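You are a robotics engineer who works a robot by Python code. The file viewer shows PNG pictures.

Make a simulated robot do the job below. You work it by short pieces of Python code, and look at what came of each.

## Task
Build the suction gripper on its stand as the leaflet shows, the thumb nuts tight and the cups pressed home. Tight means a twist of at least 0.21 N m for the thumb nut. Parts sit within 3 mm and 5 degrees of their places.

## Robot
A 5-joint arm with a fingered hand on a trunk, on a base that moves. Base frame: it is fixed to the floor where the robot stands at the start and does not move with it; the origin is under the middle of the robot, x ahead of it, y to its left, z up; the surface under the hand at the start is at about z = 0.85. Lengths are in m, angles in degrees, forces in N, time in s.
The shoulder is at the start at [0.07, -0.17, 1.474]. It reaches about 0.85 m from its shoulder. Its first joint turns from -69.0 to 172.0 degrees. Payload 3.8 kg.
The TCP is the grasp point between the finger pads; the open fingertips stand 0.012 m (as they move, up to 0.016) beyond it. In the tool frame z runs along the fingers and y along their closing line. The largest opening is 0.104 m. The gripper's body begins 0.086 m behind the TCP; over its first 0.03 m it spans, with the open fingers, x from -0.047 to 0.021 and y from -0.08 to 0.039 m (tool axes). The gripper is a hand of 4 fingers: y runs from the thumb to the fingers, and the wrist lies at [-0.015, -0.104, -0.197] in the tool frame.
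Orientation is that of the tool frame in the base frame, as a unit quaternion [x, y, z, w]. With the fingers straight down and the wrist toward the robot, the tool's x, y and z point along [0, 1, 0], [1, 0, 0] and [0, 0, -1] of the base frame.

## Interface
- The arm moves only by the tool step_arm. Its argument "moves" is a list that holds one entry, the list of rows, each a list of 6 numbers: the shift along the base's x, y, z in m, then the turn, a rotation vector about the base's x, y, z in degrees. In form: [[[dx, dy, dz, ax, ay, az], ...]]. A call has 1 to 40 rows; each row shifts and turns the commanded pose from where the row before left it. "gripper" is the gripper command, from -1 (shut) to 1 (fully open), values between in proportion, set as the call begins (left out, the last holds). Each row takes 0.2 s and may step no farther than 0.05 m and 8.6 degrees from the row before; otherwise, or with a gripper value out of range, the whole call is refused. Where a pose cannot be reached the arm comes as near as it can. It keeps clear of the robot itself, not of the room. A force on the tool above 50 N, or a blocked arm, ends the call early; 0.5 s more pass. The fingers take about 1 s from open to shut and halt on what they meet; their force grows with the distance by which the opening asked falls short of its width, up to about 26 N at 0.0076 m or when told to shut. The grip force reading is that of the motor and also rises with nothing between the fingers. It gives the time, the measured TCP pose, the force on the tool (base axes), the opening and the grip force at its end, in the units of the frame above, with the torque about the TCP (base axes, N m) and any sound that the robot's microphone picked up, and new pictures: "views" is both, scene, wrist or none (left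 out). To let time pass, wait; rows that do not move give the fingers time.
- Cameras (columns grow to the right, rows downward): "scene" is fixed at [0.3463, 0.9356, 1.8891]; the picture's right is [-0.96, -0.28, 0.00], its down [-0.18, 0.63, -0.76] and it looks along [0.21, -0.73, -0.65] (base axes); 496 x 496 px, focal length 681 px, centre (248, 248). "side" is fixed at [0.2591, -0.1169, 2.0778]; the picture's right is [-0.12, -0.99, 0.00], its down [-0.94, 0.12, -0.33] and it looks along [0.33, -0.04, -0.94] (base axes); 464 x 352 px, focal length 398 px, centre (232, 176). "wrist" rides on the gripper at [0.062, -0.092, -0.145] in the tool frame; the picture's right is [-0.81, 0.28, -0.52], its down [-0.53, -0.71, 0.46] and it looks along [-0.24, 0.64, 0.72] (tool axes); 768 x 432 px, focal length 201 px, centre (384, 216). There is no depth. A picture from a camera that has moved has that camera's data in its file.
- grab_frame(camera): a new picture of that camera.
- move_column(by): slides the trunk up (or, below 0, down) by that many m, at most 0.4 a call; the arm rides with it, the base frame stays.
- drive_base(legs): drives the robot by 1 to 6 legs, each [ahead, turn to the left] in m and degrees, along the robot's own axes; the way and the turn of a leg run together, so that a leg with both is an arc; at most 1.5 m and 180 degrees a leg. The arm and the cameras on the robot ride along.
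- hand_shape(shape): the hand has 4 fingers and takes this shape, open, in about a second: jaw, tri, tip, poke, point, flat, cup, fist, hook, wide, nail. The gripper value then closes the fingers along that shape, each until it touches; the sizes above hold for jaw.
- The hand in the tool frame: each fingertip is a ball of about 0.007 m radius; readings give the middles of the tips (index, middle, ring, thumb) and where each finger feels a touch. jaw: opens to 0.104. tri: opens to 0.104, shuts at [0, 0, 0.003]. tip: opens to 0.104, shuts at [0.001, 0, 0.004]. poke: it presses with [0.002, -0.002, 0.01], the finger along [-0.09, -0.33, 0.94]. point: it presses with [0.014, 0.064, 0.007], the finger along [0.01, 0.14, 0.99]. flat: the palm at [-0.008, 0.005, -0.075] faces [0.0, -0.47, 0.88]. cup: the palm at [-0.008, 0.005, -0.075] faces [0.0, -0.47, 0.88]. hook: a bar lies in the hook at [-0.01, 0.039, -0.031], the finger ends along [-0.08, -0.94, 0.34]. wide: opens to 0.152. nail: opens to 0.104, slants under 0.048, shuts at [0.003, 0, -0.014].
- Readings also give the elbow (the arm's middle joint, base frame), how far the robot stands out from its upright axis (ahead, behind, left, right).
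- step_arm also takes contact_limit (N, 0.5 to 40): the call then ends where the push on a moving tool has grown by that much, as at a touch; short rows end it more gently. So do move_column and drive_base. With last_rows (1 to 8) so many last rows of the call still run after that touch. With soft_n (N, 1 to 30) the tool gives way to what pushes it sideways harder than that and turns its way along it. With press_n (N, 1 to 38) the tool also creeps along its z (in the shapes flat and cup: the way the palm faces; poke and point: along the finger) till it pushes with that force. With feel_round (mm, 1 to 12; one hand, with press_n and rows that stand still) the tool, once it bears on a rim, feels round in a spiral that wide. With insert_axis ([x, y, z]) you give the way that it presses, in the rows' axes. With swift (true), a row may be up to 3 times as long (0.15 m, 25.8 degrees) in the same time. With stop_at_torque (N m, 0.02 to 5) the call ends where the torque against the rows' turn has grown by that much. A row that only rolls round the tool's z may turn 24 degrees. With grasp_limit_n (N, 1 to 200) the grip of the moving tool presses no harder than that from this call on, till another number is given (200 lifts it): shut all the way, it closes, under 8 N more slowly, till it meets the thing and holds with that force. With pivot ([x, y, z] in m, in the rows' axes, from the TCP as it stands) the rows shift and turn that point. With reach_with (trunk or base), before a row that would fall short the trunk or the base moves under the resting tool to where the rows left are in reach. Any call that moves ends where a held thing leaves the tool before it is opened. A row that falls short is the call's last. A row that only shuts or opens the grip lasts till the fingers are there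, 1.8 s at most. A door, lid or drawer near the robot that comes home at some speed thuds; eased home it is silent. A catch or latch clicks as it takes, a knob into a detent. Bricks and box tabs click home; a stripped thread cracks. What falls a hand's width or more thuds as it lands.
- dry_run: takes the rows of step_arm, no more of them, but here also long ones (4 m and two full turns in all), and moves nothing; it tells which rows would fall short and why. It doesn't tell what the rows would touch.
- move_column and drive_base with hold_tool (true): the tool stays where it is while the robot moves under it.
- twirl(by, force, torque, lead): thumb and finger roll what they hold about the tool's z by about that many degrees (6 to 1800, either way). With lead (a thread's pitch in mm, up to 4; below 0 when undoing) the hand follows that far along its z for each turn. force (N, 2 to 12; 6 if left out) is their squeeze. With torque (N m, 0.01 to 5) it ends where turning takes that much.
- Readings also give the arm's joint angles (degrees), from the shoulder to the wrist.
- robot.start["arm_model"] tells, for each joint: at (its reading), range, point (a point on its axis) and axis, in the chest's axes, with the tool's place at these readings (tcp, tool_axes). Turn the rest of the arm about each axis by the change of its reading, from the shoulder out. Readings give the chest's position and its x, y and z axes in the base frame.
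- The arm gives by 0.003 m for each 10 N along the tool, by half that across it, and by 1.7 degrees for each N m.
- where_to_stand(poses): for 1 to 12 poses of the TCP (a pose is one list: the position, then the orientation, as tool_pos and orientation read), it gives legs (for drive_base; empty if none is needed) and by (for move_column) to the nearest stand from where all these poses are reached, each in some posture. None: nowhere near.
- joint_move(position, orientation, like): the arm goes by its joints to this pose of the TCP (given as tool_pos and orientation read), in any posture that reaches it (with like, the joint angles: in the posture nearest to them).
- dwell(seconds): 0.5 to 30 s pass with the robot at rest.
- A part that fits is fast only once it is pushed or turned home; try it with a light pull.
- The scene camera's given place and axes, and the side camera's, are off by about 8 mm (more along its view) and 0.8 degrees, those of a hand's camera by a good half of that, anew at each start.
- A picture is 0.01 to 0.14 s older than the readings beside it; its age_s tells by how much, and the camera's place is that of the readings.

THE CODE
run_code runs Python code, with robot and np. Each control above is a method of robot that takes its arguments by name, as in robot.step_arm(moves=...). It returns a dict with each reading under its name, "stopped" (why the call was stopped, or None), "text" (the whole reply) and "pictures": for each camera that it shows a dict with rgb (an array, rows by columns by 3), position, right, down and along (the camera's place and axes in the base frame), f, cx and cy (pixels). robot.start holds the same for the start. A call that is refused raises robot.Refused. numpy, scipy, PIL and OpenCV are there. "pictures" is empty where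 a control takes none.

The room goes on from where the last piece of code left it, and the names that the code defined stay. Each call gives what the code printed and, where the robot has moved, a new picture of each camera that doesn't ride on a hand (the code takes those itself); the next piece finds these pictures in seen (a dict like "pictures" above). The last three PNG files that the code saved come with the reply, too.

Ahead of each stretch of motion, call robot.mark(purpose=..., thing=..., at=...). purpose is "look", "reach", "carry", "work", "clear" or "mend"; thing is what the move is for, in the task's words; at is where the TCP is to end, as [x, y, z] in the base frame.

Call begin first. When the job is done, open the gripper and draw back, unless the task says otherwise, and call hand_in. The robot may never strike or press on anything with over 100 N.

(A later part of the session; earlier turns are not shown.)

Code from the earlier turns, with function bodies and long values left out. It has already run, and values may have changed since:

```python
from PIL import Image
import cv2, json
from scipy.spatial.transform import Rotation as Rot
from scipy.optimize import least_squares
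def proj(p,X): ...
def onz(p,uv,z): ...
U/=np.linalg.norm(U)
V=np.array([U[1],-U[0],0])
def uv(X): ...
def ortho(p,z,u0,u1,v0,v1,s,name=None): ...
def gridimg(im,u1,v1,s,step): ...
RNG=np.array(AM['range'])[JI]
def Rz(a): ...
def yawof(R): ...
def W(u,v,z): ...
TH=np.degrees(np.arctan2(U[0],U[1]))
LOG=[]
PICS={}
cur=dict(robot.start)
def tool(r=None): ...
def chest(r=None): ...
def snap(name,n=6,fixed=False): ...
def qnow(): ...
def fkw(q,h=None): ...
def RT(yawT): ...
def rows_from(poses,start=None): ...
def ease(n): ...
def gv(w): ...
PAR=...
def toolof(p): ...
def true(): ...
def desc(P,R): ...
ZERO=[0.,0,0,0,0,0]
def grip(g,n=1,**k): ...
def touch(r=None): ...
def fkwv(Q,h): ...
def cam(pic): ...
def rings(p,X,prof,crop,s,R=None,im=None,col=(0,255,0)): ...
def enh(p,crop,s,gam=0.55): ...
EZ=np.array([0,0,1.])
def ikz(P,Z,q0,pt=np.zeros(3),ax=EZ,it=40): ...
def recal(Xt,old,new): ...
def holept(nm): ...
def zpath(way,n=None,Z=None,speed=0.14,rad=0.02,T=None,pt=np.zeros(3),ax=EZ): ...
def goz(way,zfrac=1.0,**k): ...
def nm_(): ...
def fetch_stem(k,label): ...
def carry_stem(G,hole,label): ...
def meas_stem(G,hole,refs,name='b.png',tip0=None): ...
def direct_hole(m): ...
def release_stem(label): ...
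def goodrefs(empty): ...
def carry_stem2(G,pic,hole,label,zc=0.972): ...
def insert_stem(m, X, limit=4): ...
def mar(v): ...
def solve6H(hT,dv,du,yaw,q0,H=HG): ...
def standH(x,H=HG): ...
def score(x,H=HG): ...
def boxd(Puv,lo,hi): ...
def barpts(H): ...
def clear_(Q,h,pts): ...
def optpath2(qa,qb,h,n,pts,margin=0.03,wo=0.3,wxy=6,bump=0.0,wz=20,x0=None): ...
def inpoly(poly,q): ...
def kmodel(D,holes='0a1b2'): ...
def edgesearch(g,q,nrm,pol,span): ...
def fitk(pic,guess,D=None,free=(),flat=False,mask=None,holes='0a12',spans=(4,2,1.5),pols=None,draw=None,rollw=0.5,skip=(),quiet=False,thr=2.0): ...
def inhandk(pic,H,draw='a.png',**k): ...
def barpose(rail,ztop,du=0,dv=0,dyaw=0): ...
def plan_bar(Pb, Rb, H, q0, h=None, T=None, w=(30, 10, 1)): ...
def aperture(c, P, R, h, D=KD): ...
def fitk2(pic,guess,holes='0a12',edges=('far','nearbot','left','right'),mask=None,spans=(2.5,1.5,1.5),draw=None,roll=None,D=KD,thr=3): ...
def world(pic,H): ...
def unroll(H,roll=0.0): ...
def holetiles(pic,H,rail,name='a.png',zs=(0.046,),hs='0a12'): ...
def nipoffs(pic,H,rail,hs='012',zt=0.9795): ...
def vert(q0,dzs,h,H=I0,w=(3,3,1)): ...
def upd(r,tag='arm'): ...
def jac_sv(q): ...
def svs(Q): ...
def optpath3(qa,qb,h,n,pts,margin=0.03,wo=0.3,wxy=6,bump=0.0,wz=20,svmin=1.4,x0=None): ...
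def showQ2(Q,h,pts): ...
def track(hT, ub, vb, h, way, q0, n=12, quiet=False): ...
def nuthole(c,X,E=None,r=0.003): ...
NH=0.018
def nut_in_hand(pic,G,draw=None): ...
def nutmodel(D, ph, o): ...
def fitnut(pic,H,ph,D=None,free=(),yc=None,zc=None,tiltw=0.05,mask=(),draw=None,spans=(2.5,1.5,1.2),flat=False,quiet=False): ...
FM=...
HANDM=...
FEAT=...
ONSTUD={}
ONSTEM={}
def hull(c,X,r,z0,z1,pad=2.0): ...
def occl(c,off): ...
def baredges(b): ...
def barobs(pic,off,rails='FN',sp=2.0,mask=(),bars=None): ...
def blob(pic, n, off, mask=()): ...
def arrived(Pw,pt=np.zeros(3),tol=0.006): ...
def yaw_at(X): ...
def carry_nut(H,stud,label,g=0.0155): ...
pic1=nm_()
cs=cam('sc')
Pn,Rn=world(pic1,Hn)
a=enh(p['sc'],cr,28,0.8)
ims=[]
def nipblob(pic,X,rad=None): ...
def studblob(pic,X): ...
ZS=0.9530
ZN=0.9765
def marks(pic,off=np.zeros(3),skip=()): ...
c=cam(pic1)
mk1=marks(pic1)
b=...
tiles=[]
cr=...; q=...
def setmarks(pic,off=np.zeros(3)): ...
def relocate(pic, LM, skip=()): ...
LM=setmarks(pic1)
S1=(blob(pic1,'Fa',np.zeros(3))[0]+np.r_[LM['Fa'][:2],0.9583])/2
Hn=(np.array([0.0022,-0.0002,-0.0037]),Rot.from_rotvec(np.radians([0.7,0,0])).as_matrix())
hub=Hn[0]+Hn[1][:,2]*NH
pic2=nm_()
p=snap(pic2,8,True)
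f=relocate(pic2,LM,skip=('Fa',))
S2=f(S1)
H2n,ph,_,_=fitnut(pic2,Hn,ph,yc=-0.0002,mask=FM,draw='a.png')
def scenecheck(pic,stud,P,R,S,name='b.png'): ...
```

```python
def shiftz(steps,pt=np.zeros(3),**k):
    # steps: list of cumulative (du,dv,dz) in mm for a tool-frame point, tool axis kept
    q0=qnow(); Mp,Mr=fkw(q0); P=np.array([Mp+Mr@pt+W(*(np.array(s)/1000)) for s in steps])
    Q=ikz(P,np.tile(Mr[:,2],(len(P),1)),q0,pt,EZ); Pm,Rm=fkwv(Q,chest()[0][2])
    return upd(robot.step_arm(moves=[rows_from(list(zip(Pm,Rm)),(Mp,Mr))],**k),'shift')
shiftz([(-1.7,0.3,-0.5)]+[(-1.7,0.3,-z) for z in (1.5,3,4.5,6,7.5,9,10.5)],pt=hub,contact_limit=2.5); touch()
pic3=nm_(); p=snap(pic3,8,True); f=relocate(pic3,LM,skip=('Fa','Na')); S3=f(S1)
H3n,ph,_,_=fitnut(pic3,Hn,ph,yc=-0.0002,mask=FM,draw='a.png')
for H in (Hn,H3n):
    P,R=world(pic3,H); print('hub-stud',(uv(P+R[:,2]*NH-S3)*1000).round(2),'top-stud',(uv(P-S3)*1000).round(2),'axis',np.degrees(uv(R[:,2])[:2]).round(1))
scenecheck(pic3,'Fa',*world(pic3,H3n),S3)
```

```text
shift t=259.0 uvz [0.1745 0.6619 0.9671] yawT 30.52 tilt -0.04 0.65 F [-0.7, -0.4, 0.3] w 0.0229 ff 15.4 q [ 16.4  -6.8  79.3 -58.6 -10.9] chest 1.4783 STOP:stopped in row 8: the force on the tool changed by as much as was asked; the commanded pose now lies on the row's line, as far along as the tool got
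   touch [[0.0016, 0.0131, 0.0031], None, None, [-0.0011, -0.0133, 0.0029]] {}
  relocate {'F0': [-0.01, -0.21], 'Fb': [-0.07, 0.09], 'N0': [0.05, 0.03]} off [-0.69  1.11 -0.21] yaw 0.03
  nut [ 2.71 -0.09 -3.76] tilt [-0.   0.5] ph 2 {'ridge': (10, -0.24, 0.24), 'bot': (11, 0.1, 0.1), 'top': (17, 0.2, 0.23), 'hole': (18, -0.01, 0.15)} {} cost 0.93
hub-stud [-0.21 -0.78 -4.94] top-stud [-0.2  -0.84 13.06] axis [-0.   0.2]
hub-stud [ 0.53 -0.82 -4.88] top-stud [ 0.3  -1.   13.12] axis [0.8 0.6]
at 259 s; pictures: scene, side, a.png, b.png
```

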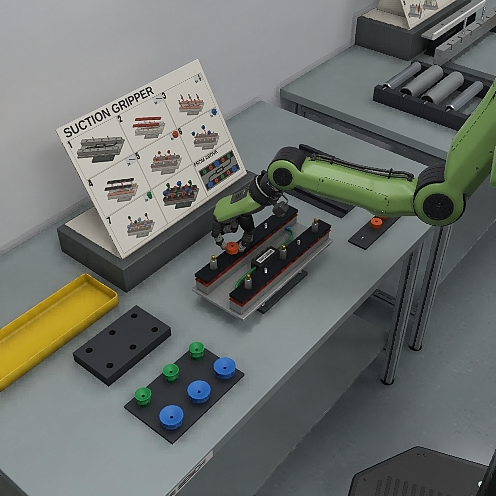

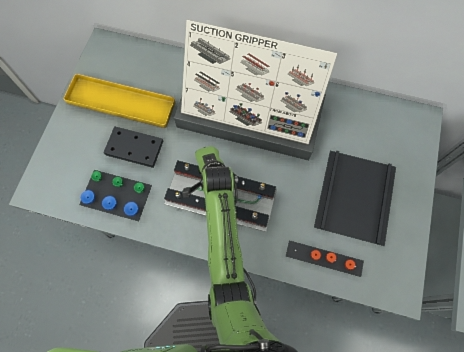

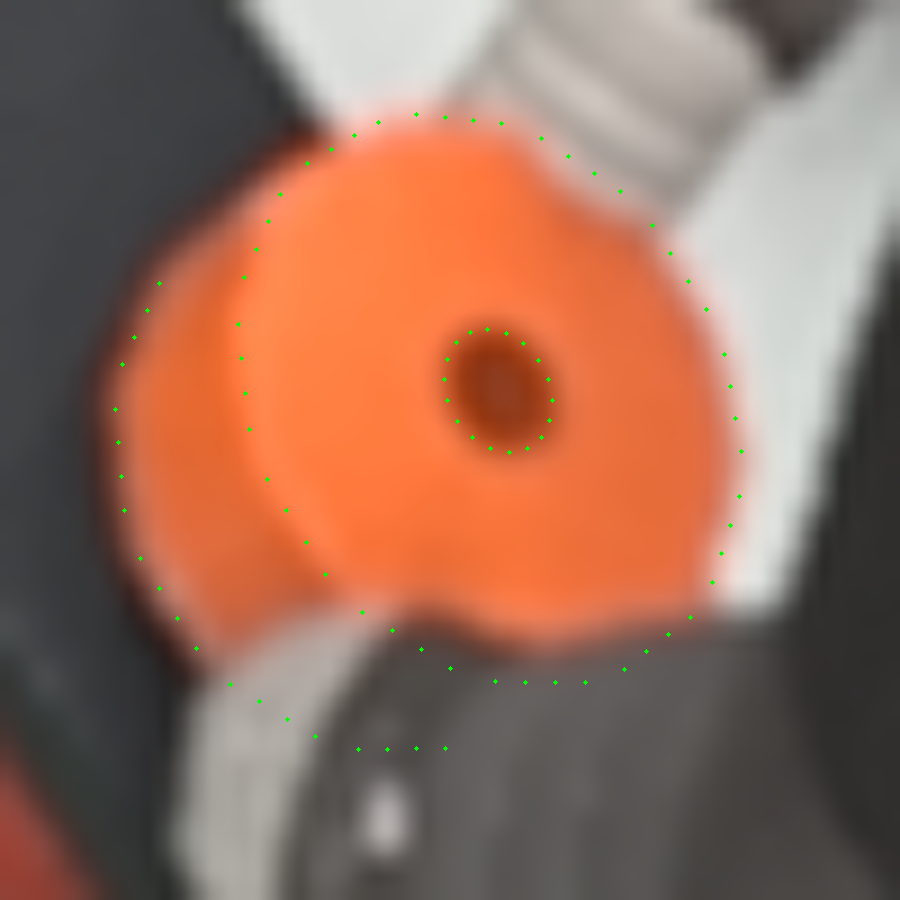

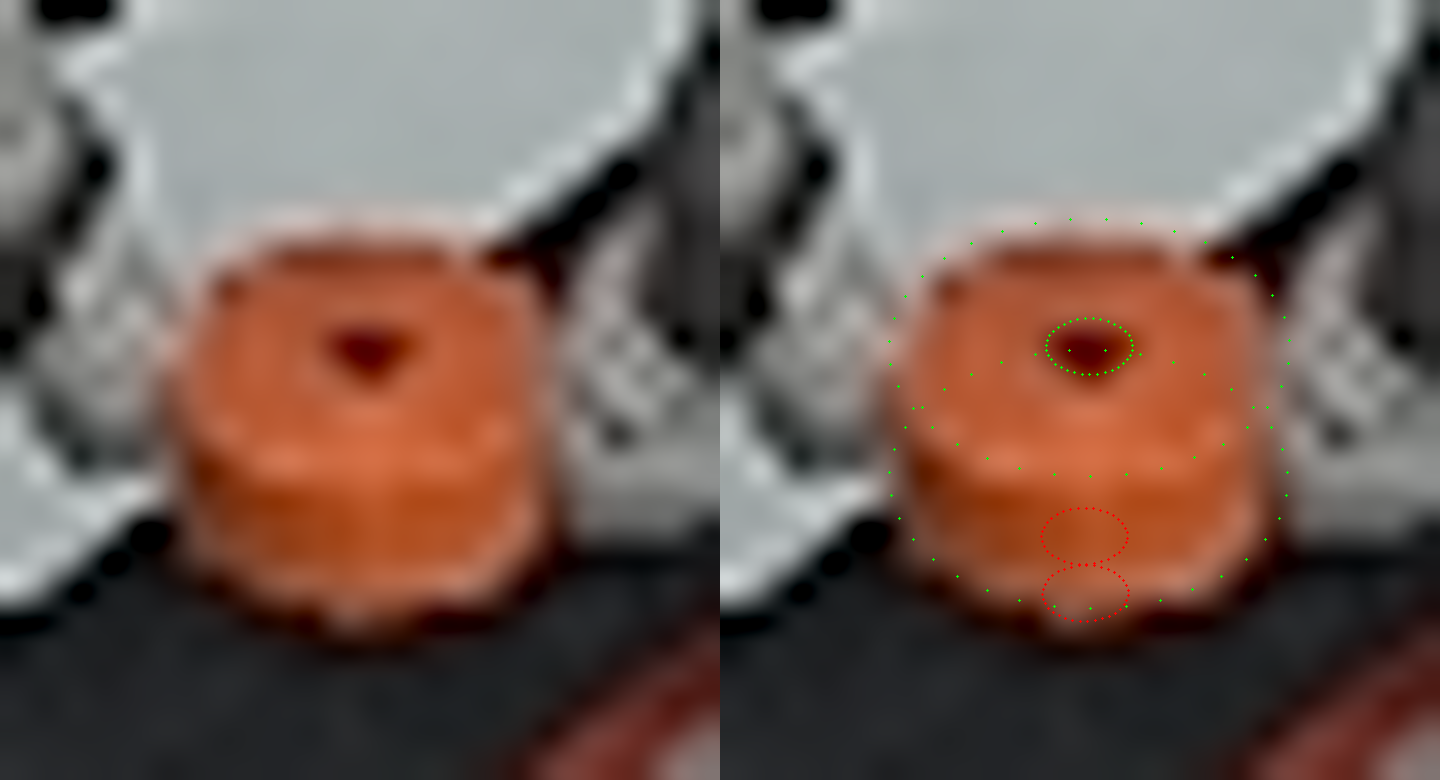

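```python
robot.mark(purpose='work',thing='first thumb nut',at=list(map(float,tool()[0]-[0,0,0.005])))
r=robot.twirl(by=360,force=6,torque=0.25,lead=1.0); upd(r,'twirl'); print(r['text'])
pic4=nm_(); p=snap(pic4,8,True); f=relocate(pic4,LM,skip=('Fa','Na')); S4=f(S1)
def nut_on_stud(pic,S,ph=0,draw='a.png',z0=0.012):
    # the nut is on the stud's axis: its hole's ray gives its height
    p=PICS[pic]; c=cam(pic); X=S+[0,0,z0]; best=None
    for dz in (0,-0.002,0.002,-0.004):
        X2,rr,e=nuthole(c,X+[0,0,dz]); X2,rr,e=nuthole(c,X2)
        if 0.0022<rr<0.0036 and (best is None or e<best[2]): best=(X2,rr,e)
    X2,rr,e=best; d=X2-c['position']; d/=d[2]; t=-((X2-S)[:2]@d[:2])/(d[:2]@d[:2]); X3=X2+d*t
    Pt,Rt=toolof(p); print('  nut top over stud top %.2f, off axis'%((X3-S)[2]*1000),(uv(X3-S)[:2]*1000).round(2),'r %.2f e %.2f'%(rr*1000,e),'in tool',(Rt.T@(X3-Pt)*1000).round(2))
    if draw:
        q=proj(c,X3)[0]; cr=(int(q[0])-32,int(q[1])-28,int(q[0])+28,int(q[1])+32); Image.fromarray(rings(c,X3,[(0.003,0),(0.0139,0),(0.0139,-0.012)],cr,15,im=enh(p,cr,15,0.8))).save(draw)
    return X3
print('before'); nut_on_stud(pic3,S3,draw=None); X4=nut_on_stud(pic4,S4)
scenecheck(pic4,'Fa',X4,RT(0),S4)
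```

```text
twirl t=279.5 uvz [0.1739 0.6628 0.9656] yawT 30.11 tilt 0.11 0.82 F [0.3, 0.2, -1.3] w 0.0312 ff 0.0 q [ 16.3  -6.7  79.4 -58.4 -10.5] chest 1.4783 
   >> fingers rolled: 360.0
   >> strokes: 10
t: 279.5
tool_pos: [0.6784, -0.0967, 0.9656]
orientation: [0.661, 0.751, 0.006, 0.004]
ft_force: [0.3, 0.2, -1.3]
ft_torque: [-0.05, 0.0, -0.01]
gripper_width: 0.0312
finger_force: 0.0
shape: tip
fingertips: [[0.0048, 0.0208, 0.0029], [-0.0086, -0.0025, -0.052], [-0.0249, -0.0055, -0.0593], [-0.0048, -0.0217, 0.0024]]
joint angles: [16.3, -6.7, 0.0, 79.4, 0.0, -58.4, -10.5]
elbow: [0.2858, -0.121, 1.1655]
trunk travel left (down, up): [-0.931, 0.009]
robot x, y, heading: [0.1026, 0.0183, -2.8]
stands out: [0.627, 0.272, 0.309, 0.309]
chest position: [0.1025, 0.0184, 1.4783]
chest axes: [[0.9988, -0.0494, -0.0001], [0.0494, 0.9988, 0.0001], [0.0001, -0.0001, 1.0]]
fingers rolled: 360.0
strokes: 10
  relocate {'F0': [-0.26, -0.04], 'Fb': [0.08, 0.01], 'N0': [0.04, 0.01]} off [-0.68  0.81 -1.3 ] yaw -0.03
before
  nut top over stud top 12.00, off axis [0.21 0.01] r 2.95 e 0.03 in tool [ 2.12  0.72 -2.63]
  nut top over stud top 10.77, off axis [0.22 0.01] r 2.93 e 0.04 in tool [ 3.16  1.11 -2.27]
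at 279 s; pictures: scene, side, a.png, b.png
```

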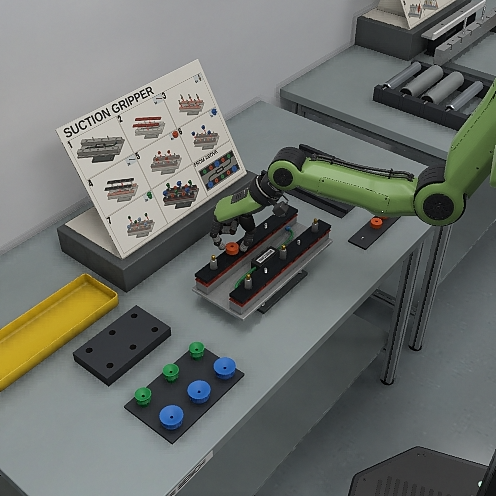

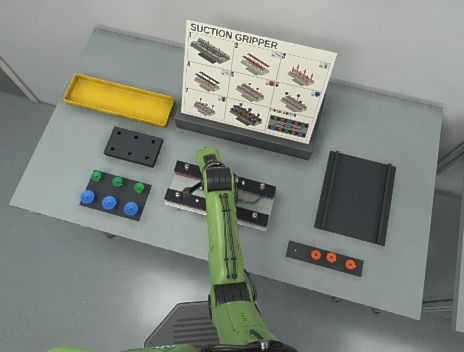

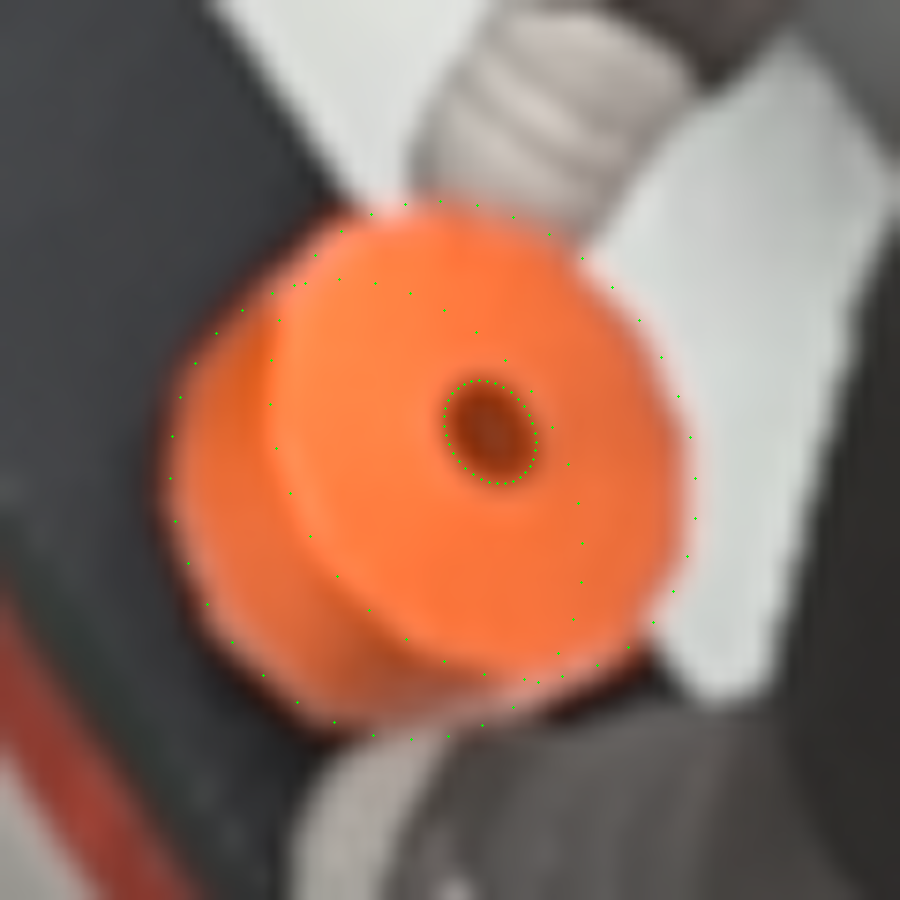

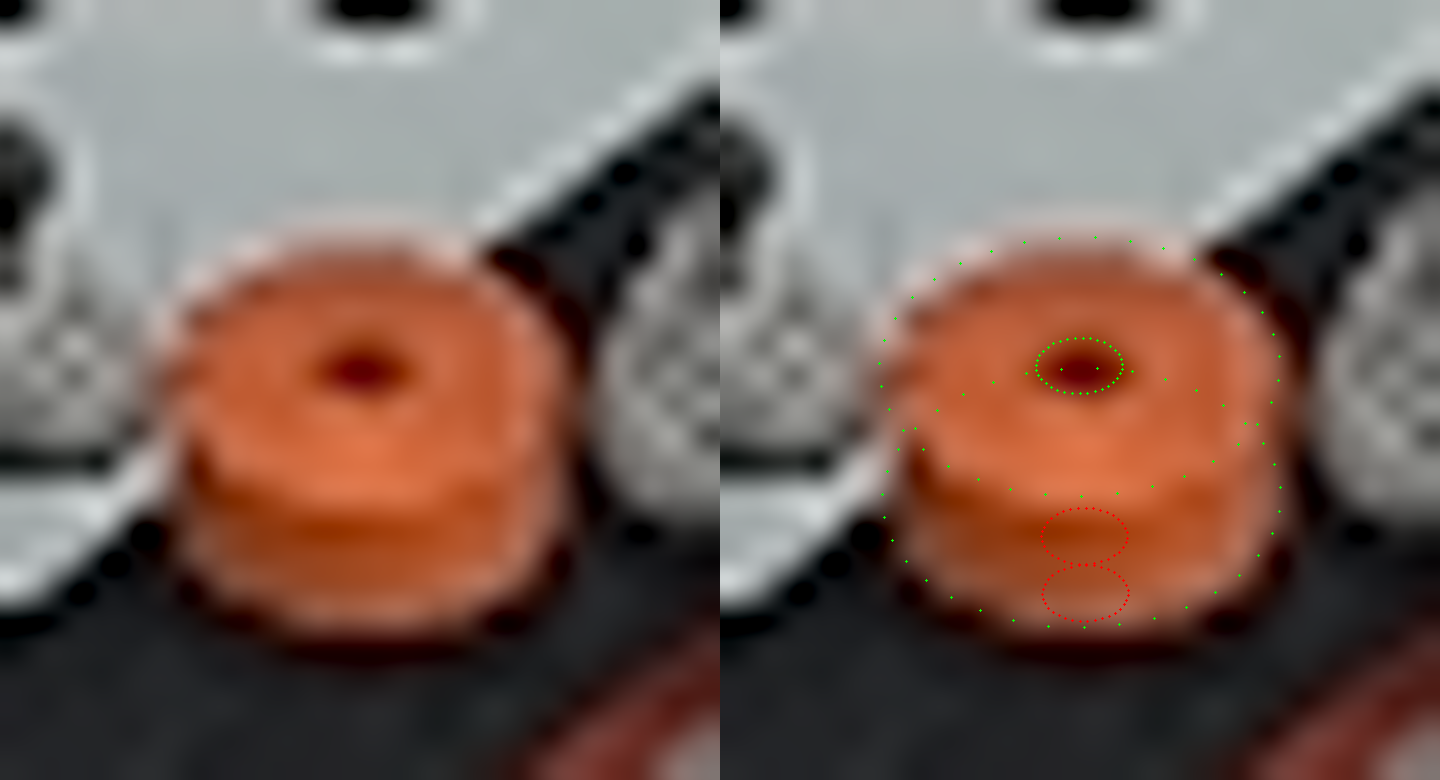

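```python
def centre_on(X,pic,tgt=(0.0,-0.0003,-0.003)):
    Pt,Rt=toolof(PICS[pic]); d=uv(X-(Pt+Rt@np.array(tgt)))*1000; print('  centre by',d.round(2)); assert np.abs(d).max()<6
    return shiftz([tuple(d)])
centre_on(X4,pic4)
r=robot.twirl(by=1080,force=12,torque=0.28,lead=1.0); upd(r,'twirl'); print(r['ft_torque'],r['fingertips'])
pic5=nm_(); p=snap(pic5,8,True); f=relocate(pic5,LM,skip=('Fa','Na')); S5=f(S1); X5=nut_on_stud(pic5,S5,z0=0.008)
```

```text
centre by [ 3.45 -0.36 -0.7 ]
shift t=280.0 uvz [0.1766 0.6622 0.9669] yawT 30.68 tilt 0.11 0.82 F [0.0, 0.9, 0.1] w 0.0284 ff 0.0 q [ 16.5  -7.   79.  -58.3 -11. ] chest 1.4783 
twirl t=325.7 uvz [0.177  0.6624 0.963 ] yawT 30.68 tilt 0.12 0.66 F [-0.4, -0.4, 0.2] w 0.0235 ff 5.6 q [ 16.5  -7.   78.4 -57.9 -11. ] chest 1.4783 STOP:the wrist has no room to roll
   >> mean force: [-0.11, -0.33, 0.08]
   >> fingers rolled: 765.0
   >> strokes: 19
[0.02, 0.02, 0.01] [[0.0008, 0.0177, 0.0042], [-0.0086, -0.002, -0.0577], [-0.0249, -0.005, -0.0649], [0.0005, -0.0214, 0.0029]]
  relocate {'F0': [-0.06, -0.17], 'Fb': [-0.0, 0.02], 'N0': [0.04, 0.06]} off [-0.54  0.01 -0.17] yaw -0.02
  nut top over stud top 8.05, off axis [0.22 0.02] r 2.99 e 0.03 in tool [-0.09 -0.13 -2.32]
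at 326 s; pictures: scene, side, a.png
```

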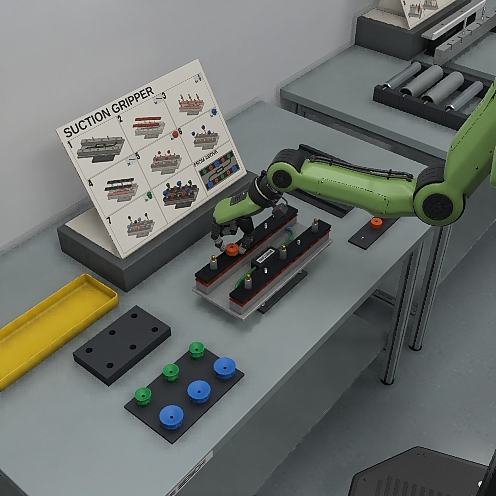

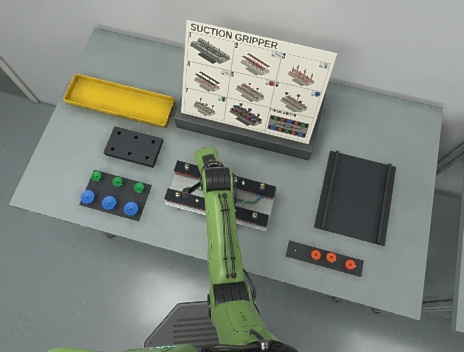

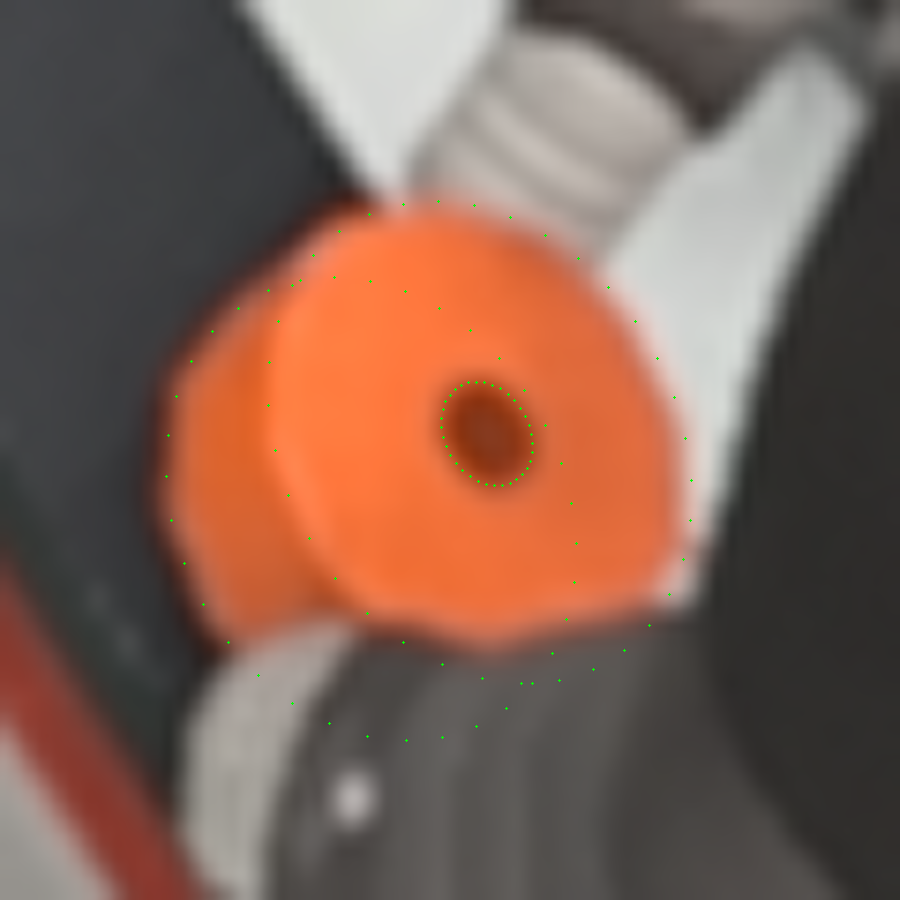

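```python
print(r['text'])
def twistQ(yaws,piv=np.array([0,0,0.0033]),q0=None,dz=0.0):
    # joints that turn the pinch line about the upright through piv by yaws (deg, + = anticlockwise), the line kept as level as it is
    q0=qnow() if q0 is None else q0; P0,R0=fkw(q0); X0=P0+R0@piv; out=[]; q=q0
    for y in yaws:
        yt=Rz(y)@R0[:,1]
        def f(q):
            P,R=fkw(q); return np.r_[(P+R@piv-X0-[0,0,dz*y/360])*1000,(R[:,1]-yt)*200]
        s=least_squares(f,q,bounds=(RNG[:,0],RNG[:,1])); q=s.x; assert s.cost<1e-3,(y,q,s.cost); out.append(q)
    return np.array(out)
Q=twistQ([15,10,5,0,-5,-10,-15,-20,-25,-30])
for q,P,R in zip(Q,*fkwv(Q,chest()[0][2])): print(q.round(1),desc(P,R))
def rowsQ(Q):
    Pm,Rm=fkwv(Q,chest()[0][2]); return rows_from(list(zip(Pm,Rm)),fkw(qnow()))
rows=rowsQ(twistQ(-np.arange(2,25,2.))); print(np.round(rows[:2],4)); print(robot.dry_run(moves=[rows])['text'])
```

```text
t: 325.7
tool_pos: [0.6792, -0.0937, 0.963]
orientation: [0.657, 0.754, 0.005, 0.003]
ft_force: [-0.4, -0.4, 0.2]
mean force: [-0.11, -0.33, 0.08]
ft_torque: [0.02, 0.02, 0.01]
gripper_width: 0.0235
finger_force: 5.6
shape: tip
fingertips: [[0.0008, 0.0177, 0.0042], [-0.0086, -0.002, -0.0577], [-0.0249, -0.005, -0.0649], [0.0005, -0.0214, 0.0029]]
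touch: [[0.0002, 0.0131, 0.0041], -, -, [-0.001, -0.015, 0.0029]]
joint angles: [16.5, -7.0, 0.0, 78.4, 0.0, -57.9, -11.0]
elbow: [0.2906, -0.1187, 1.1628]
trunk travel left (down, up): [-0.931, 0.009]
robot x, y, heading: [0.1026, 0.0183, -2.8]
stands out: [0.625, 0.272, 0.309, 0.309]
chest position: [0.1024, 0.0184, 1.4783]
chest axes: [[0.9988, -0.0493, 0.0], [0.0493, 0.9988, 0.0001], [0.0, -0.0001, 1.0]]
fingers rolled: 765.0
strokes: 19
stopped: the wrist has no room to roll
[ 15.9  -8.2  78.9 -56.7 -29.8] uvz [0.1778 0.6609 0.9628] yawT 45.75 tilt -10.67 0.63
[ 16.3  -7.8  78.6 -57.5 -23.4] uvz [0.1777 0.6611 0.9629] yawT 40.75 tilt -6.94 0.63
[ 16.5  -7.4  78.4 -57.9 -17.1] uvz [0.1775 0.6613 0.9629] yawT 35.75 tilt -3.41 0.63
[ 16.5  -7.   78.4 -57.9 -11. ] uvz [0.1774 0.6614 0.9629] yawT 30.75 tilt 0.01 0.63
[ 16.2  -6.7  78.6 -57.6  -4.9] uvz [0.1772 0.6615 0.9629] yawT 25.75 tilt 3.38 0.63
[ 15.7  -6.3  79.  -57.1   1.1] uvz [0.177  0.6615 0.9629] yawT 20.75 tilt 6.77 0.63
[ 15.   -6.   79.5 -56.2   7.2] uvz [0.1768 0.6615 0.9628] yawT 15.75 tilt 10.24 0.63
[ 14.1  -5.8  80.1 -54.9  13.2] uvz [0.1766 0.6615 0.9628] yawT 10.75 tilt 13.85 0.63
[ 12.9  -5.5  80.8 -53.1  19.4] uvz [0.1764 0.6615 0.9627] yawT 5.75 tilt 17.69 0.63
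[ 11.5  -5.3  81.5 -50.7  25.6] uvz [0.1762 0.6614 0.9627] yawT 0.75 tilt 21.83 0.63
[[ 0.     -0.0001 -0.      1.3401  0.1629 -1.985 ]
 [ 0.     -0.0001 -0.      1.3419  0.1158 -1.985 ]]
every row is in reach
fingertips at the last pose, as now bent (base frame): [[0.697, -0.099, 0.961], [0.669, -0.118, 1.017], [0.662, -0.134, 1.019], [0.659, -0.088, 0.961]]
at 326 s; pictures: scene, side
```

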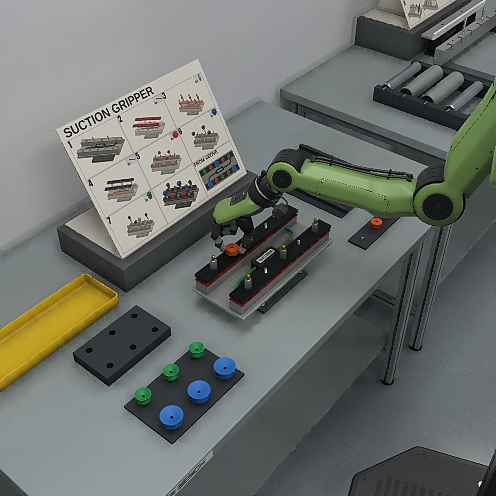

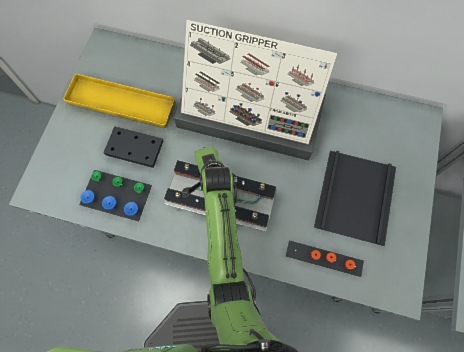

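```python
grip(-1,2); print(cur['ft_torque'])
rows=rowsQ(twistQ(-np.arange(2,21,2.)))
r=upd(robot.step_arm(moves=[rows],stop_at_torque=0.24),'twist'); print(r['ft_torque'],r['fingertips']); touch()
pic6=nm_(); p=snap(pic6,6); Image.fromarray(enh(p,(350,222,420,292),13,0.8)).save('a.png')
```

```text
grip t=326.3 uvz [0.1769 0.6622 0.9627] yawT 30.68 tilt 0.12 0.66 F [0.1, 0.4, -0.8] w 0.024 ff 11.8 q [ 16.5  -7.   78.4 -57.8 -11. ] chest 1.4783 
   >> mean force: [-0.86, 0.03, 0.07]
   tips [[0.0011, 0.0183, 0.0042], [-0.0086, -0.002, -0.0577], [-0.0243, -0.0042, -0.0651], [0.0, -0.0203, 0.0033]] {'touch': [[-0.0005, 0.0128, 0.004], None, None, [-0.0011, -0.0158, 0.0028]]}
[-0.01, 0.03, 0.03]
twist t=328.7 uvz [0.1767 0.6624 0.9629] yawT 11.05 tilt 13.70 0.63 F [-1.4, -0.7, 0.7] w 0.0196 ff 26.3 q [ 14.3  -5.8  80.  -54.9  12.8] chest 1.4783 
[-0.05, 0.05, 0.06] [[-0.0001, 0.0159, 0.0039], [-0.0084, -0.0038, -0.0598], [-0.0246, -0.0038, -0.0662], [-0.0025, -0.0176, 0.0022]]
   touch [[0.0003, 0.0124, 0.0039], None, None, [-0.0042, -0.0142, 0.0015]] {}
at 329 s; pictures: scene, side, a.png
```

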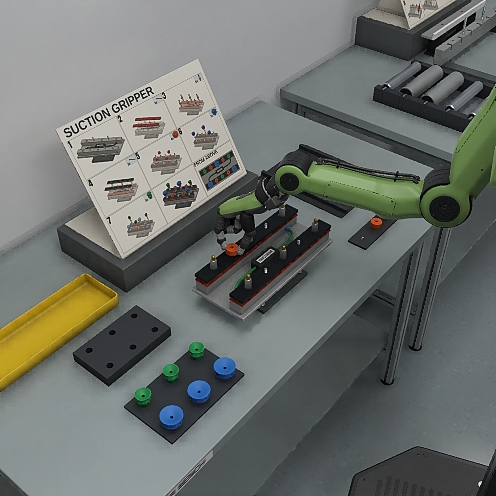

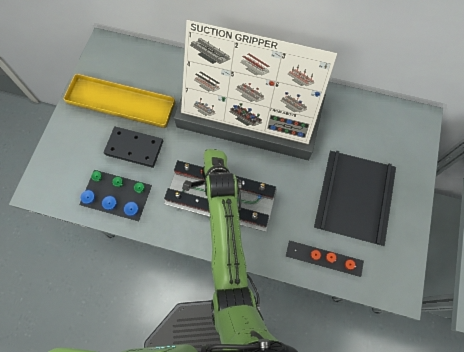

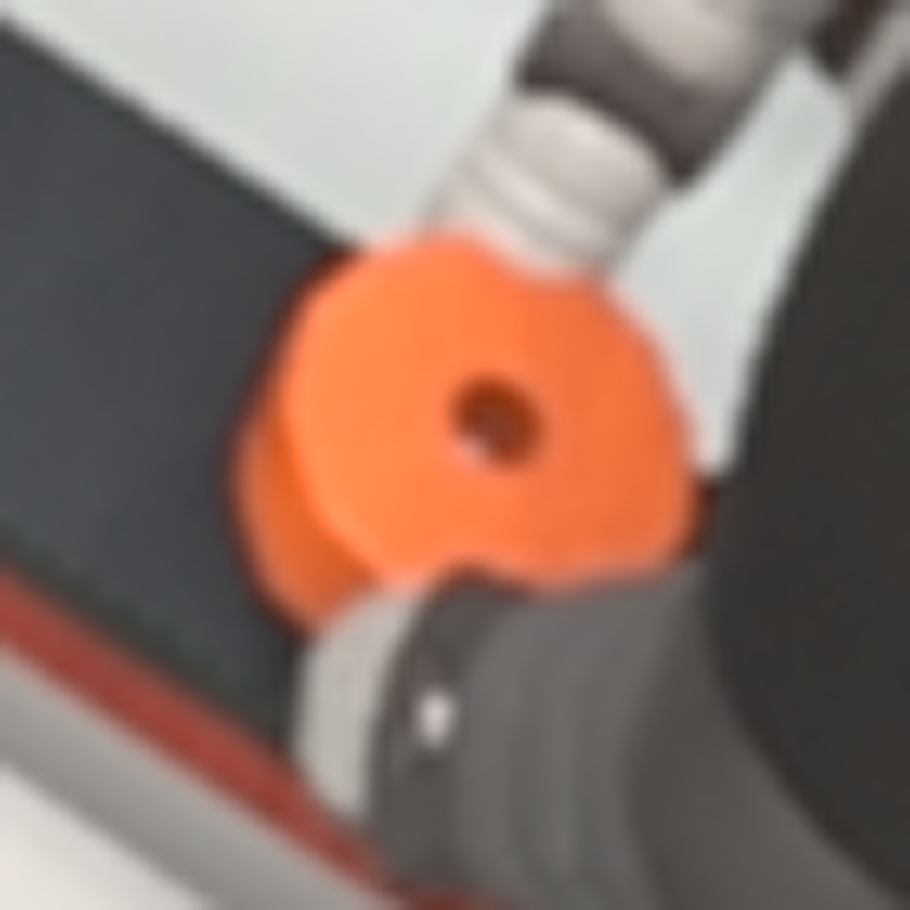

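```python
rows=rowsQ(twistQ(-np.arange(3,13,3.)))
r=upd(robot.step_arm(moves=[rows],stop_at_torque=0.2),'twist'); print(r['ft_torque'],r['fingertips']); touch()
pic7=nm_(); p=snap(pic7,6)
def nutphase(pic,X,mask=FM):
    # turn of the twelve-sided nut about the upright, seen in a wrist picture (deg, anticlockwise from above, mod 30)
    p=PICS[pic]; c=cam(pic); X,rr,e=nuthole(c,X); X,rr,e=nuthole(c,X); a=np.radians(np.arange(0,360,3.)); D=np.cos(a)[:,None]*V+np.sin(a)[:,None]*U
    q=proj(c,X+D*0.0137); t=proj(c,X+D*0.0147)-q; sc=np.linalg.norm(t,axis=1); im=p['f32']; gC=im[...,0]-0.5*(im[...,1]+im[...,2])
    d=c['position']-X; d[2]=0; facing=D@d/np.linalg.norm(d)
    o1,m1,k1=edgesearch(im[...,0],q,t/sc[:,None],-np.ones(len(q)),1.5); o2,m2,k2=edgesearch(gC,q,t/sc[:,None],-np.ones(len(q)),1.5)
    near=facing>0.3; o=np.where(near,o1,o2)/sc; ok=np.where(near,k1&(m1>5),k2&(m2>8)&(facing<0))
    for m_ in mask: ok&=~inpoly(m_,q)
    A=np.c_[np.ones(len(a)),near,np.cos(a),np.sin(a),np.cos(2*a),np.sin(2*a),np.cos(12*a),np.sin(12*a)][ok]; x=np.linalg.lstsq(A,o[ok],rcond=None)[0]
    return np.degrees(np.arctan2(x[-1],x[-2]))/12%30,np.hypot(*x[-2:]),int(ok.sum())
for nm in (pic5,pic6,pic7): print(nm,nutphase(nm,X5))
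Image.fromarray(enh(p,(350,222,420,292),13,0.8)).save('a.png')
```

```text
twist t=330.6 uvz [0.1761 0.6622 0.964 ] yawT -0.95 tilt 23.44 0.83 F [-1.6, 0.9, -0.6] w 0.0196 ff 25.8 q [ 11.1  -5.2  81.7 -49.5  27.7] chest 1.4783 
[-0.04, 0.03, 0.2] [[0.0003, 0.0165, 0.0035], [-0.0084, -0.0038, -0.0598], [-0.0246, -0.0038, -0.0662], [-0.0005, -0.0178, 0.0027]]
   touch [[0.0003, 0.0114, 0.0026], None, None, [-0.0004, -0.014, 0.003]] {}
p97 (np.float64(29.459713887116628), np.float64(0.0613240892980531), 56)
p98 (np.float64(4.834953950068814), np.float64(0.08107633579588032), 63)
p99 (np.float64(24.948580376593327), np.float64(0.16348715703190272), 57)
at 331 s; pictures: scene, side, a.png
```

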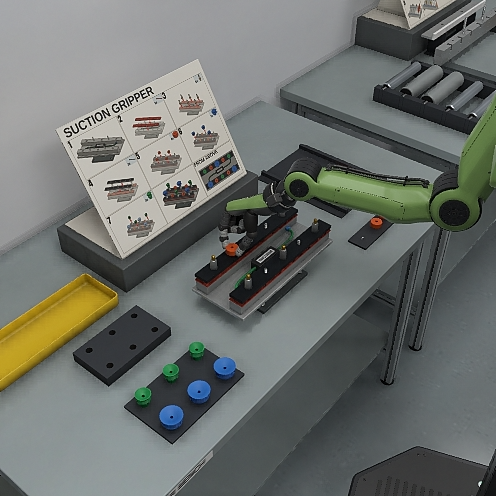

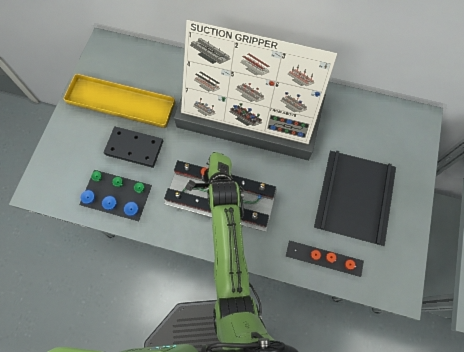

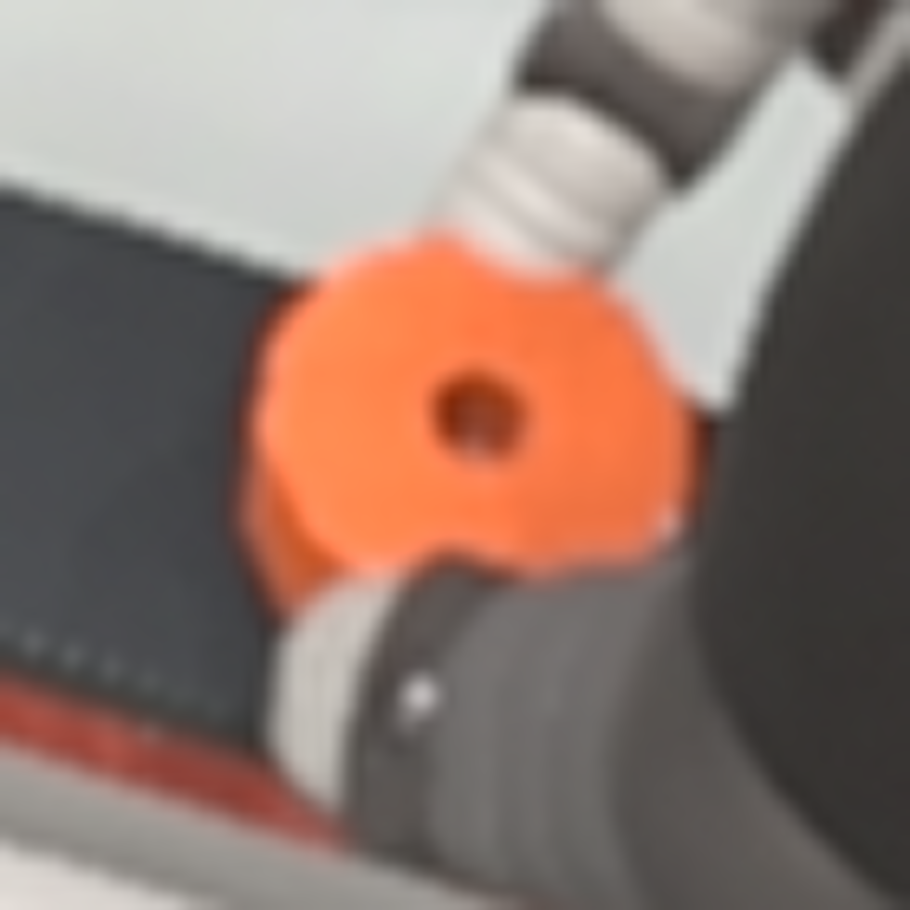

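```python
Q=twistQ(-np.array([2,4,5.5,7.]))
for q,P,R in zip(Q,*fkwv(Q,chest()[0][2])): print(q.round(1),desc(P,R),uv(P+R@[-0.0246,-0.004,-0.066]))
r=upd(robot.step_arm(moves=[rowsQ(Q)],stop_at_torque=0.1),'twist'); print(r['ft_torque'],r['fingertips']); touch()
pic8=nm_(); p=snap(pic8,6); print(nutphase(pic8,X5))
print([robot.grab_frame(camera='wrist').get('ft_torque') for _ in range(6)])
```

```text
[ 10.5  -5.1  81.9 -48.2  30.2] uvz [0.176  0.6623 0.9633] yawT -2.96 tilt 25.20 0.85 [0.1259 0.6549 1.0125]
[  9.8  -5.1  82.2 -46.8  32.8] uvz [0.1759 0.6622 0.9632] yawT -4.96 tilt 27.13 0.85 [0.1245 0.653  1.0107]
[  9.2  -5.   82.3 -45.5  34.7] uvz [0.1758 0.6622 0.9632] yawT -6.46 tilt 28.65 0.85 [0.1234 0.6515 1.0093]
[  8.7  -5.   82.4 -44.2  36.7] uvz [0.1757 0.6621 0.9632] yawT -7.96 tilt 30.23 0.85 [0.1224 0.6499 1.0077]
twist t=332.2 uvz [0.1756 0.662  0.9642] yawT -8.01 tilt 30.34 0.84 F [-1.1, -0.7, 0.0] w 0.0194 ff 26.1 q [  8.5  -5.1  82.6 -44.2  36.6] chest 1.4795 
[-0.08, -0.06, 0.24] [[0.0003, 0.0165, 0.0035], [-0.0084, -0.0038, -0.0598], [-0.0246, -0.0038, -0.0662], [-0.0006, -0.0181, 0.0028]]
   touch [[0.0005, 0.0119, 0.0029], None, None, [-0.0001, -0.0141, 0.0033]] {}
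(np.float64(18.750480214610384), np.float64(0.1799612312360632), 57)
[None, None, None, None, None, None]
at 332 s; pictures: scene, side
```

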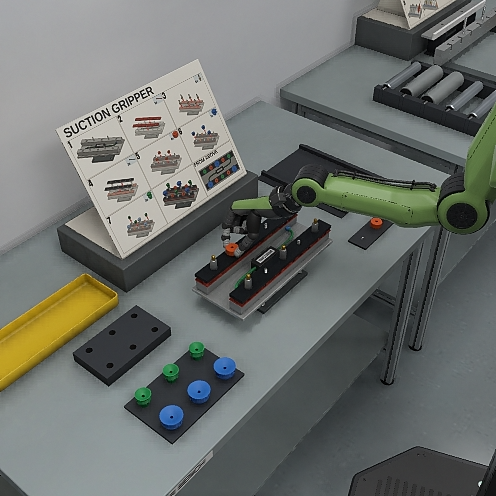

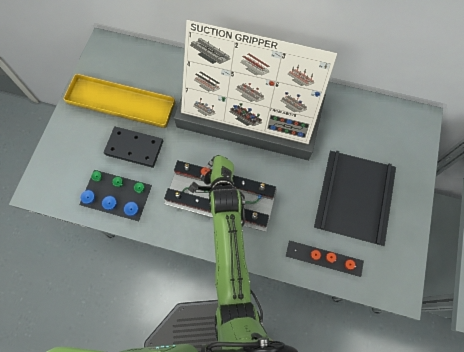

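```python
def meanT(n=6):
    global cur
    Ts=[]
    for _ in range(n): cur=robot.dwell(seconds=0.5); Ts.append(cur['ft_torque'])
    Ts=np.array(Ts); print('  torque',Ts[:,2],'mean',Ts.mean(0).round(3)); return Ts.mean(0)
meanT(6)
free=np.array([r['ft_torque'] for r in LOG if r.get('finger_force',1)<0.3 and np.linalg.norm(r['ft_force'])<2]); print(free.mean(0),free.std(0),len(free))
```

```text
torque [0.22 0.24 0.21 0.2  0.22 0.18] mean [-0.068 -0.02   0.212]
[-0.0005 -0.0056  0.0011] [0.0182 0.0215 0.02  ] 63
at 335 s; pictures: scene, side
```

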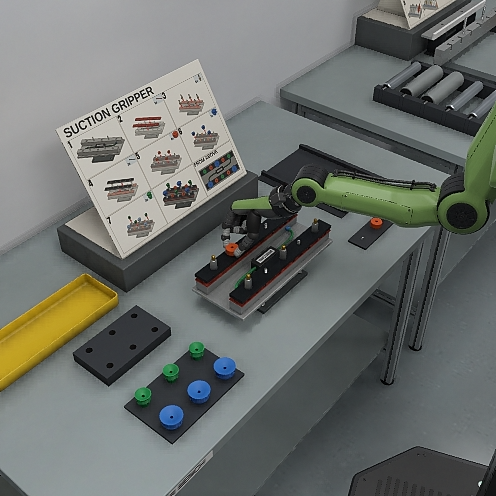

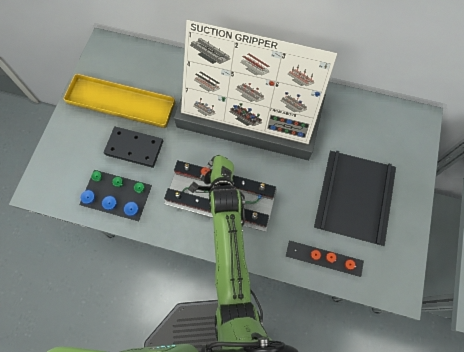

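```python
def rewind(deg,n=None):
    n=n or int(np.ceil(abs(deg)/5.0)); Q=twistQ(deg*ease(n)); rows=rowsQ(Q)
    while np.linalg.norm(np.array(rows)[:,3:],axis=1).max()>8.4: n+=1; Q=twistQ(deg*ease(n)); rows=rowsQ(Q)
    return upd(robot.step_arm(moves=[[ZERO,ZERO]+rows],gripper=gv(0.036)),'rewind')
def stroke(deg,stop,step=2.0):
    rows=rowsQ(twistQ(-np.arange(step,deg+0.01,step)))
    r=upd(robot.step_arm(moves=[[ZERO]*3+rows],gripper=-1,stop_at_torque=stop),'twist'); print('  ',r['ft_torque']); touch(); return r
rewind(32)
pic9=nm_(); p=snap(pic9,6); print(nutphase(pic9,X5)); f=relocate(pic9,LM,skip=('Fa','Na')); X9=nut_on_stud(pic9,f(S1),z0=0.008,draw=None)
grip(-1,3)
rows=rowsQ(twistQ(-np.arange(2,21,2.)))
r=upd(robot.step_arm(moves=[rows],stop_at_torque=0.27),'twist'); print(r['ft_torque']); touch(); meanT(3)
pic10=nm_(); p=snap(pic10,6); print(nutphase(pic10,X5))
```

```text
rewind t=338.4 uvz [0.1752 0.6644 0.9672] yawT 23.83 tilt 4.53 0.85 F [0.4, 0.3, 0.4] w 0.0369 ff 0.1 q [ 16.1  -6.4  79.1 -57.6  -2.5] chest 1.4796 
(np.float64(19.800702251539263), np.float64(0.15461252042616117), 74)
  relocate {'F0': [-0.09, -0.28], 'Fb': [-0.04, 0.13], 'N0': [0.08, 0.02]} off [-1.46 -0.31 -0.13] yaw 0.03
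  nut top over stud top 8.23, off axis [0.21 0.02] r 2.95 e 0.06 in tool [ 1.58 -1.35 -0.06]
grip t=340.0 uvz [0.175  0.6629 0.9661] yawT 23.83 tilt 4.53 0.85 F [-1.5, 1.6, 0.6] w 0.0193 ff 22.7 q [ 16.1  -6.5  79.2 -57.6  -2.6] chest 1.4796 
   >> mean force: [-0.5, -0.05, -0.02]
   tips [[0.0011, 0.0165, 0.0044], [-0.0074, -0.0037, -0.0554], [-0.0247, -0.0064, -0.063], [-0.0009, -0.0188, 0.0035]] {'touch': [[-0.001, 0.0126, 0.0038], None, None, [0.0015, -0.0151, 0.0032]]}
twist t=343.1 uvz [0.177  0.6632 0.9672] yawT 4.42 tilt 19.04 0.97 F [0.3, -1.5, 1.2] w 0.0162 ff 25.7 q [ 12.4  -5.6  81.7 -52.6  21.1] chest 1.4795 
[-0.06, 0.01, 0.31]
   touch [[-0.0005, 0.0126, 0.0035], None, None, [-0.0003, -0.0135, 0.003]] {}
  torque [0.26 0.25 0.32] mean [-0.07  -0.03   0.277]
(np.float64(27.702700433232216), np.float64(0.07229084455293792), 58)
at 345 s; pictures: scene, side
```

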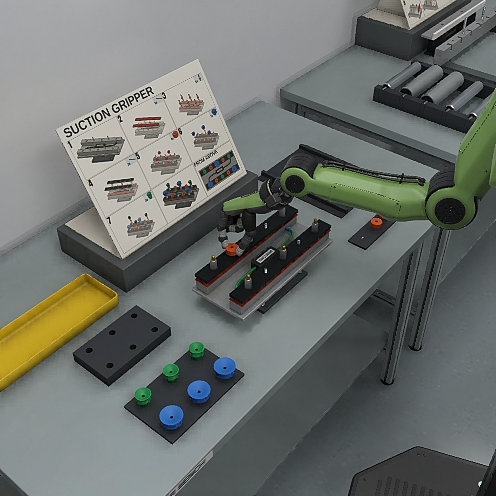

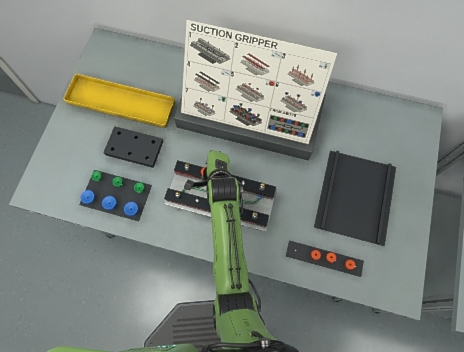

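```python
ONSTUD['Fa']=0.9665
def leave_to_nut(k,label,prev):
    robot.mark(purpose='clear',thing=prev,at=list(map(float,tool()[0]+[0,0,0.045])))
    grip(gv(0.046),1)
    X=np.array(PAR[k][:3]); robot.mark(purpose='reach',thing=label,at=list(map(float,X-[0,0,0.003])))
    T=true(); a=uv(T[0]); b=uv(X); hov=X+[0,0,0.032]
    way=[W(a[0],a[1],1.012),W(-0.07,a[1]+(b[1]-a[1])*0.7,1.012),W(max(b[0]+0.04,-0.24),b[1]+0.004,0.95 if b[0]>-0.26 else 0.935),hov]
    goz(way,zfrac=0.4,speed=0.19,rad=0.025,T=T); arrived(hov)
    pic=nm_(); p=snap(pic,8); c=cam(pic); X2,rr,e=nuthole(c,X); X2,rr,e=nuthole(c,X2); print('  nut',(uv(X2-X)*1000).round(2),'r %.2f e %.2f'%(rr*1000,e),'phase',nutphase(pic,X2,mask=[HANDM])[:2],'yaw %.1f'%(yawof(toolof(p)[1])+TH))
    q=proj(c,X2)[0]; cr=(int(q[0])-30,int(q[1])-28,int(q[0])+30,int(q[1])+32); Image.fromarray(rings(c,X2,[(0.003,0),(0.0139,0),(0.0139,-0.012)],cr,12,im=enh(p,cr,12,0.8))).save('a.png')
    assert np.linalg.norm(X2-X)<0.003 and 0.0024<rr<0.0033
    return X2,pic
X,pic=leave_to_nut('n1','second thumb nut','first thumb nut')
```

```text
grip t=347.0 uvz [0.1755 0.6628 0.9644] yawT 3.91 tilt 19.31 0.92 F [-0.8, -0.3, 0.2] w 0.0452 ff 0.0 q [ 12.4  -5.4  81.4 -52.2  21.6] chest 1.4798 
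   >> mean force: [0.04, -0.57, -0.5]
   tips [[0.0003, 0.0305, 0.0042], [-0.0086, -0.0041, -0.0474], [-0.0252, -0.0074, -0.056], [-0.0005, -0.0311, 0.0041]] {}
arm t=350.1 uvz [-0.2013  0.5296  0.9046] yawT -12.67 tilt 0.30 0.41 F [0.2, 0.7, -0.4] w 0.0452 ff 0.0 q [-27.   34.2 100.  -45.2  56.3] chest 1.4798 
  nut [ 0.38 -1.38  0.  ] r 2.89 e 0.03 phase (np.float64(29.19085982169495), np.float64(0.10629871972572204)) yaw -12.7
at 350 s; pictures: scene, side, a.png
```

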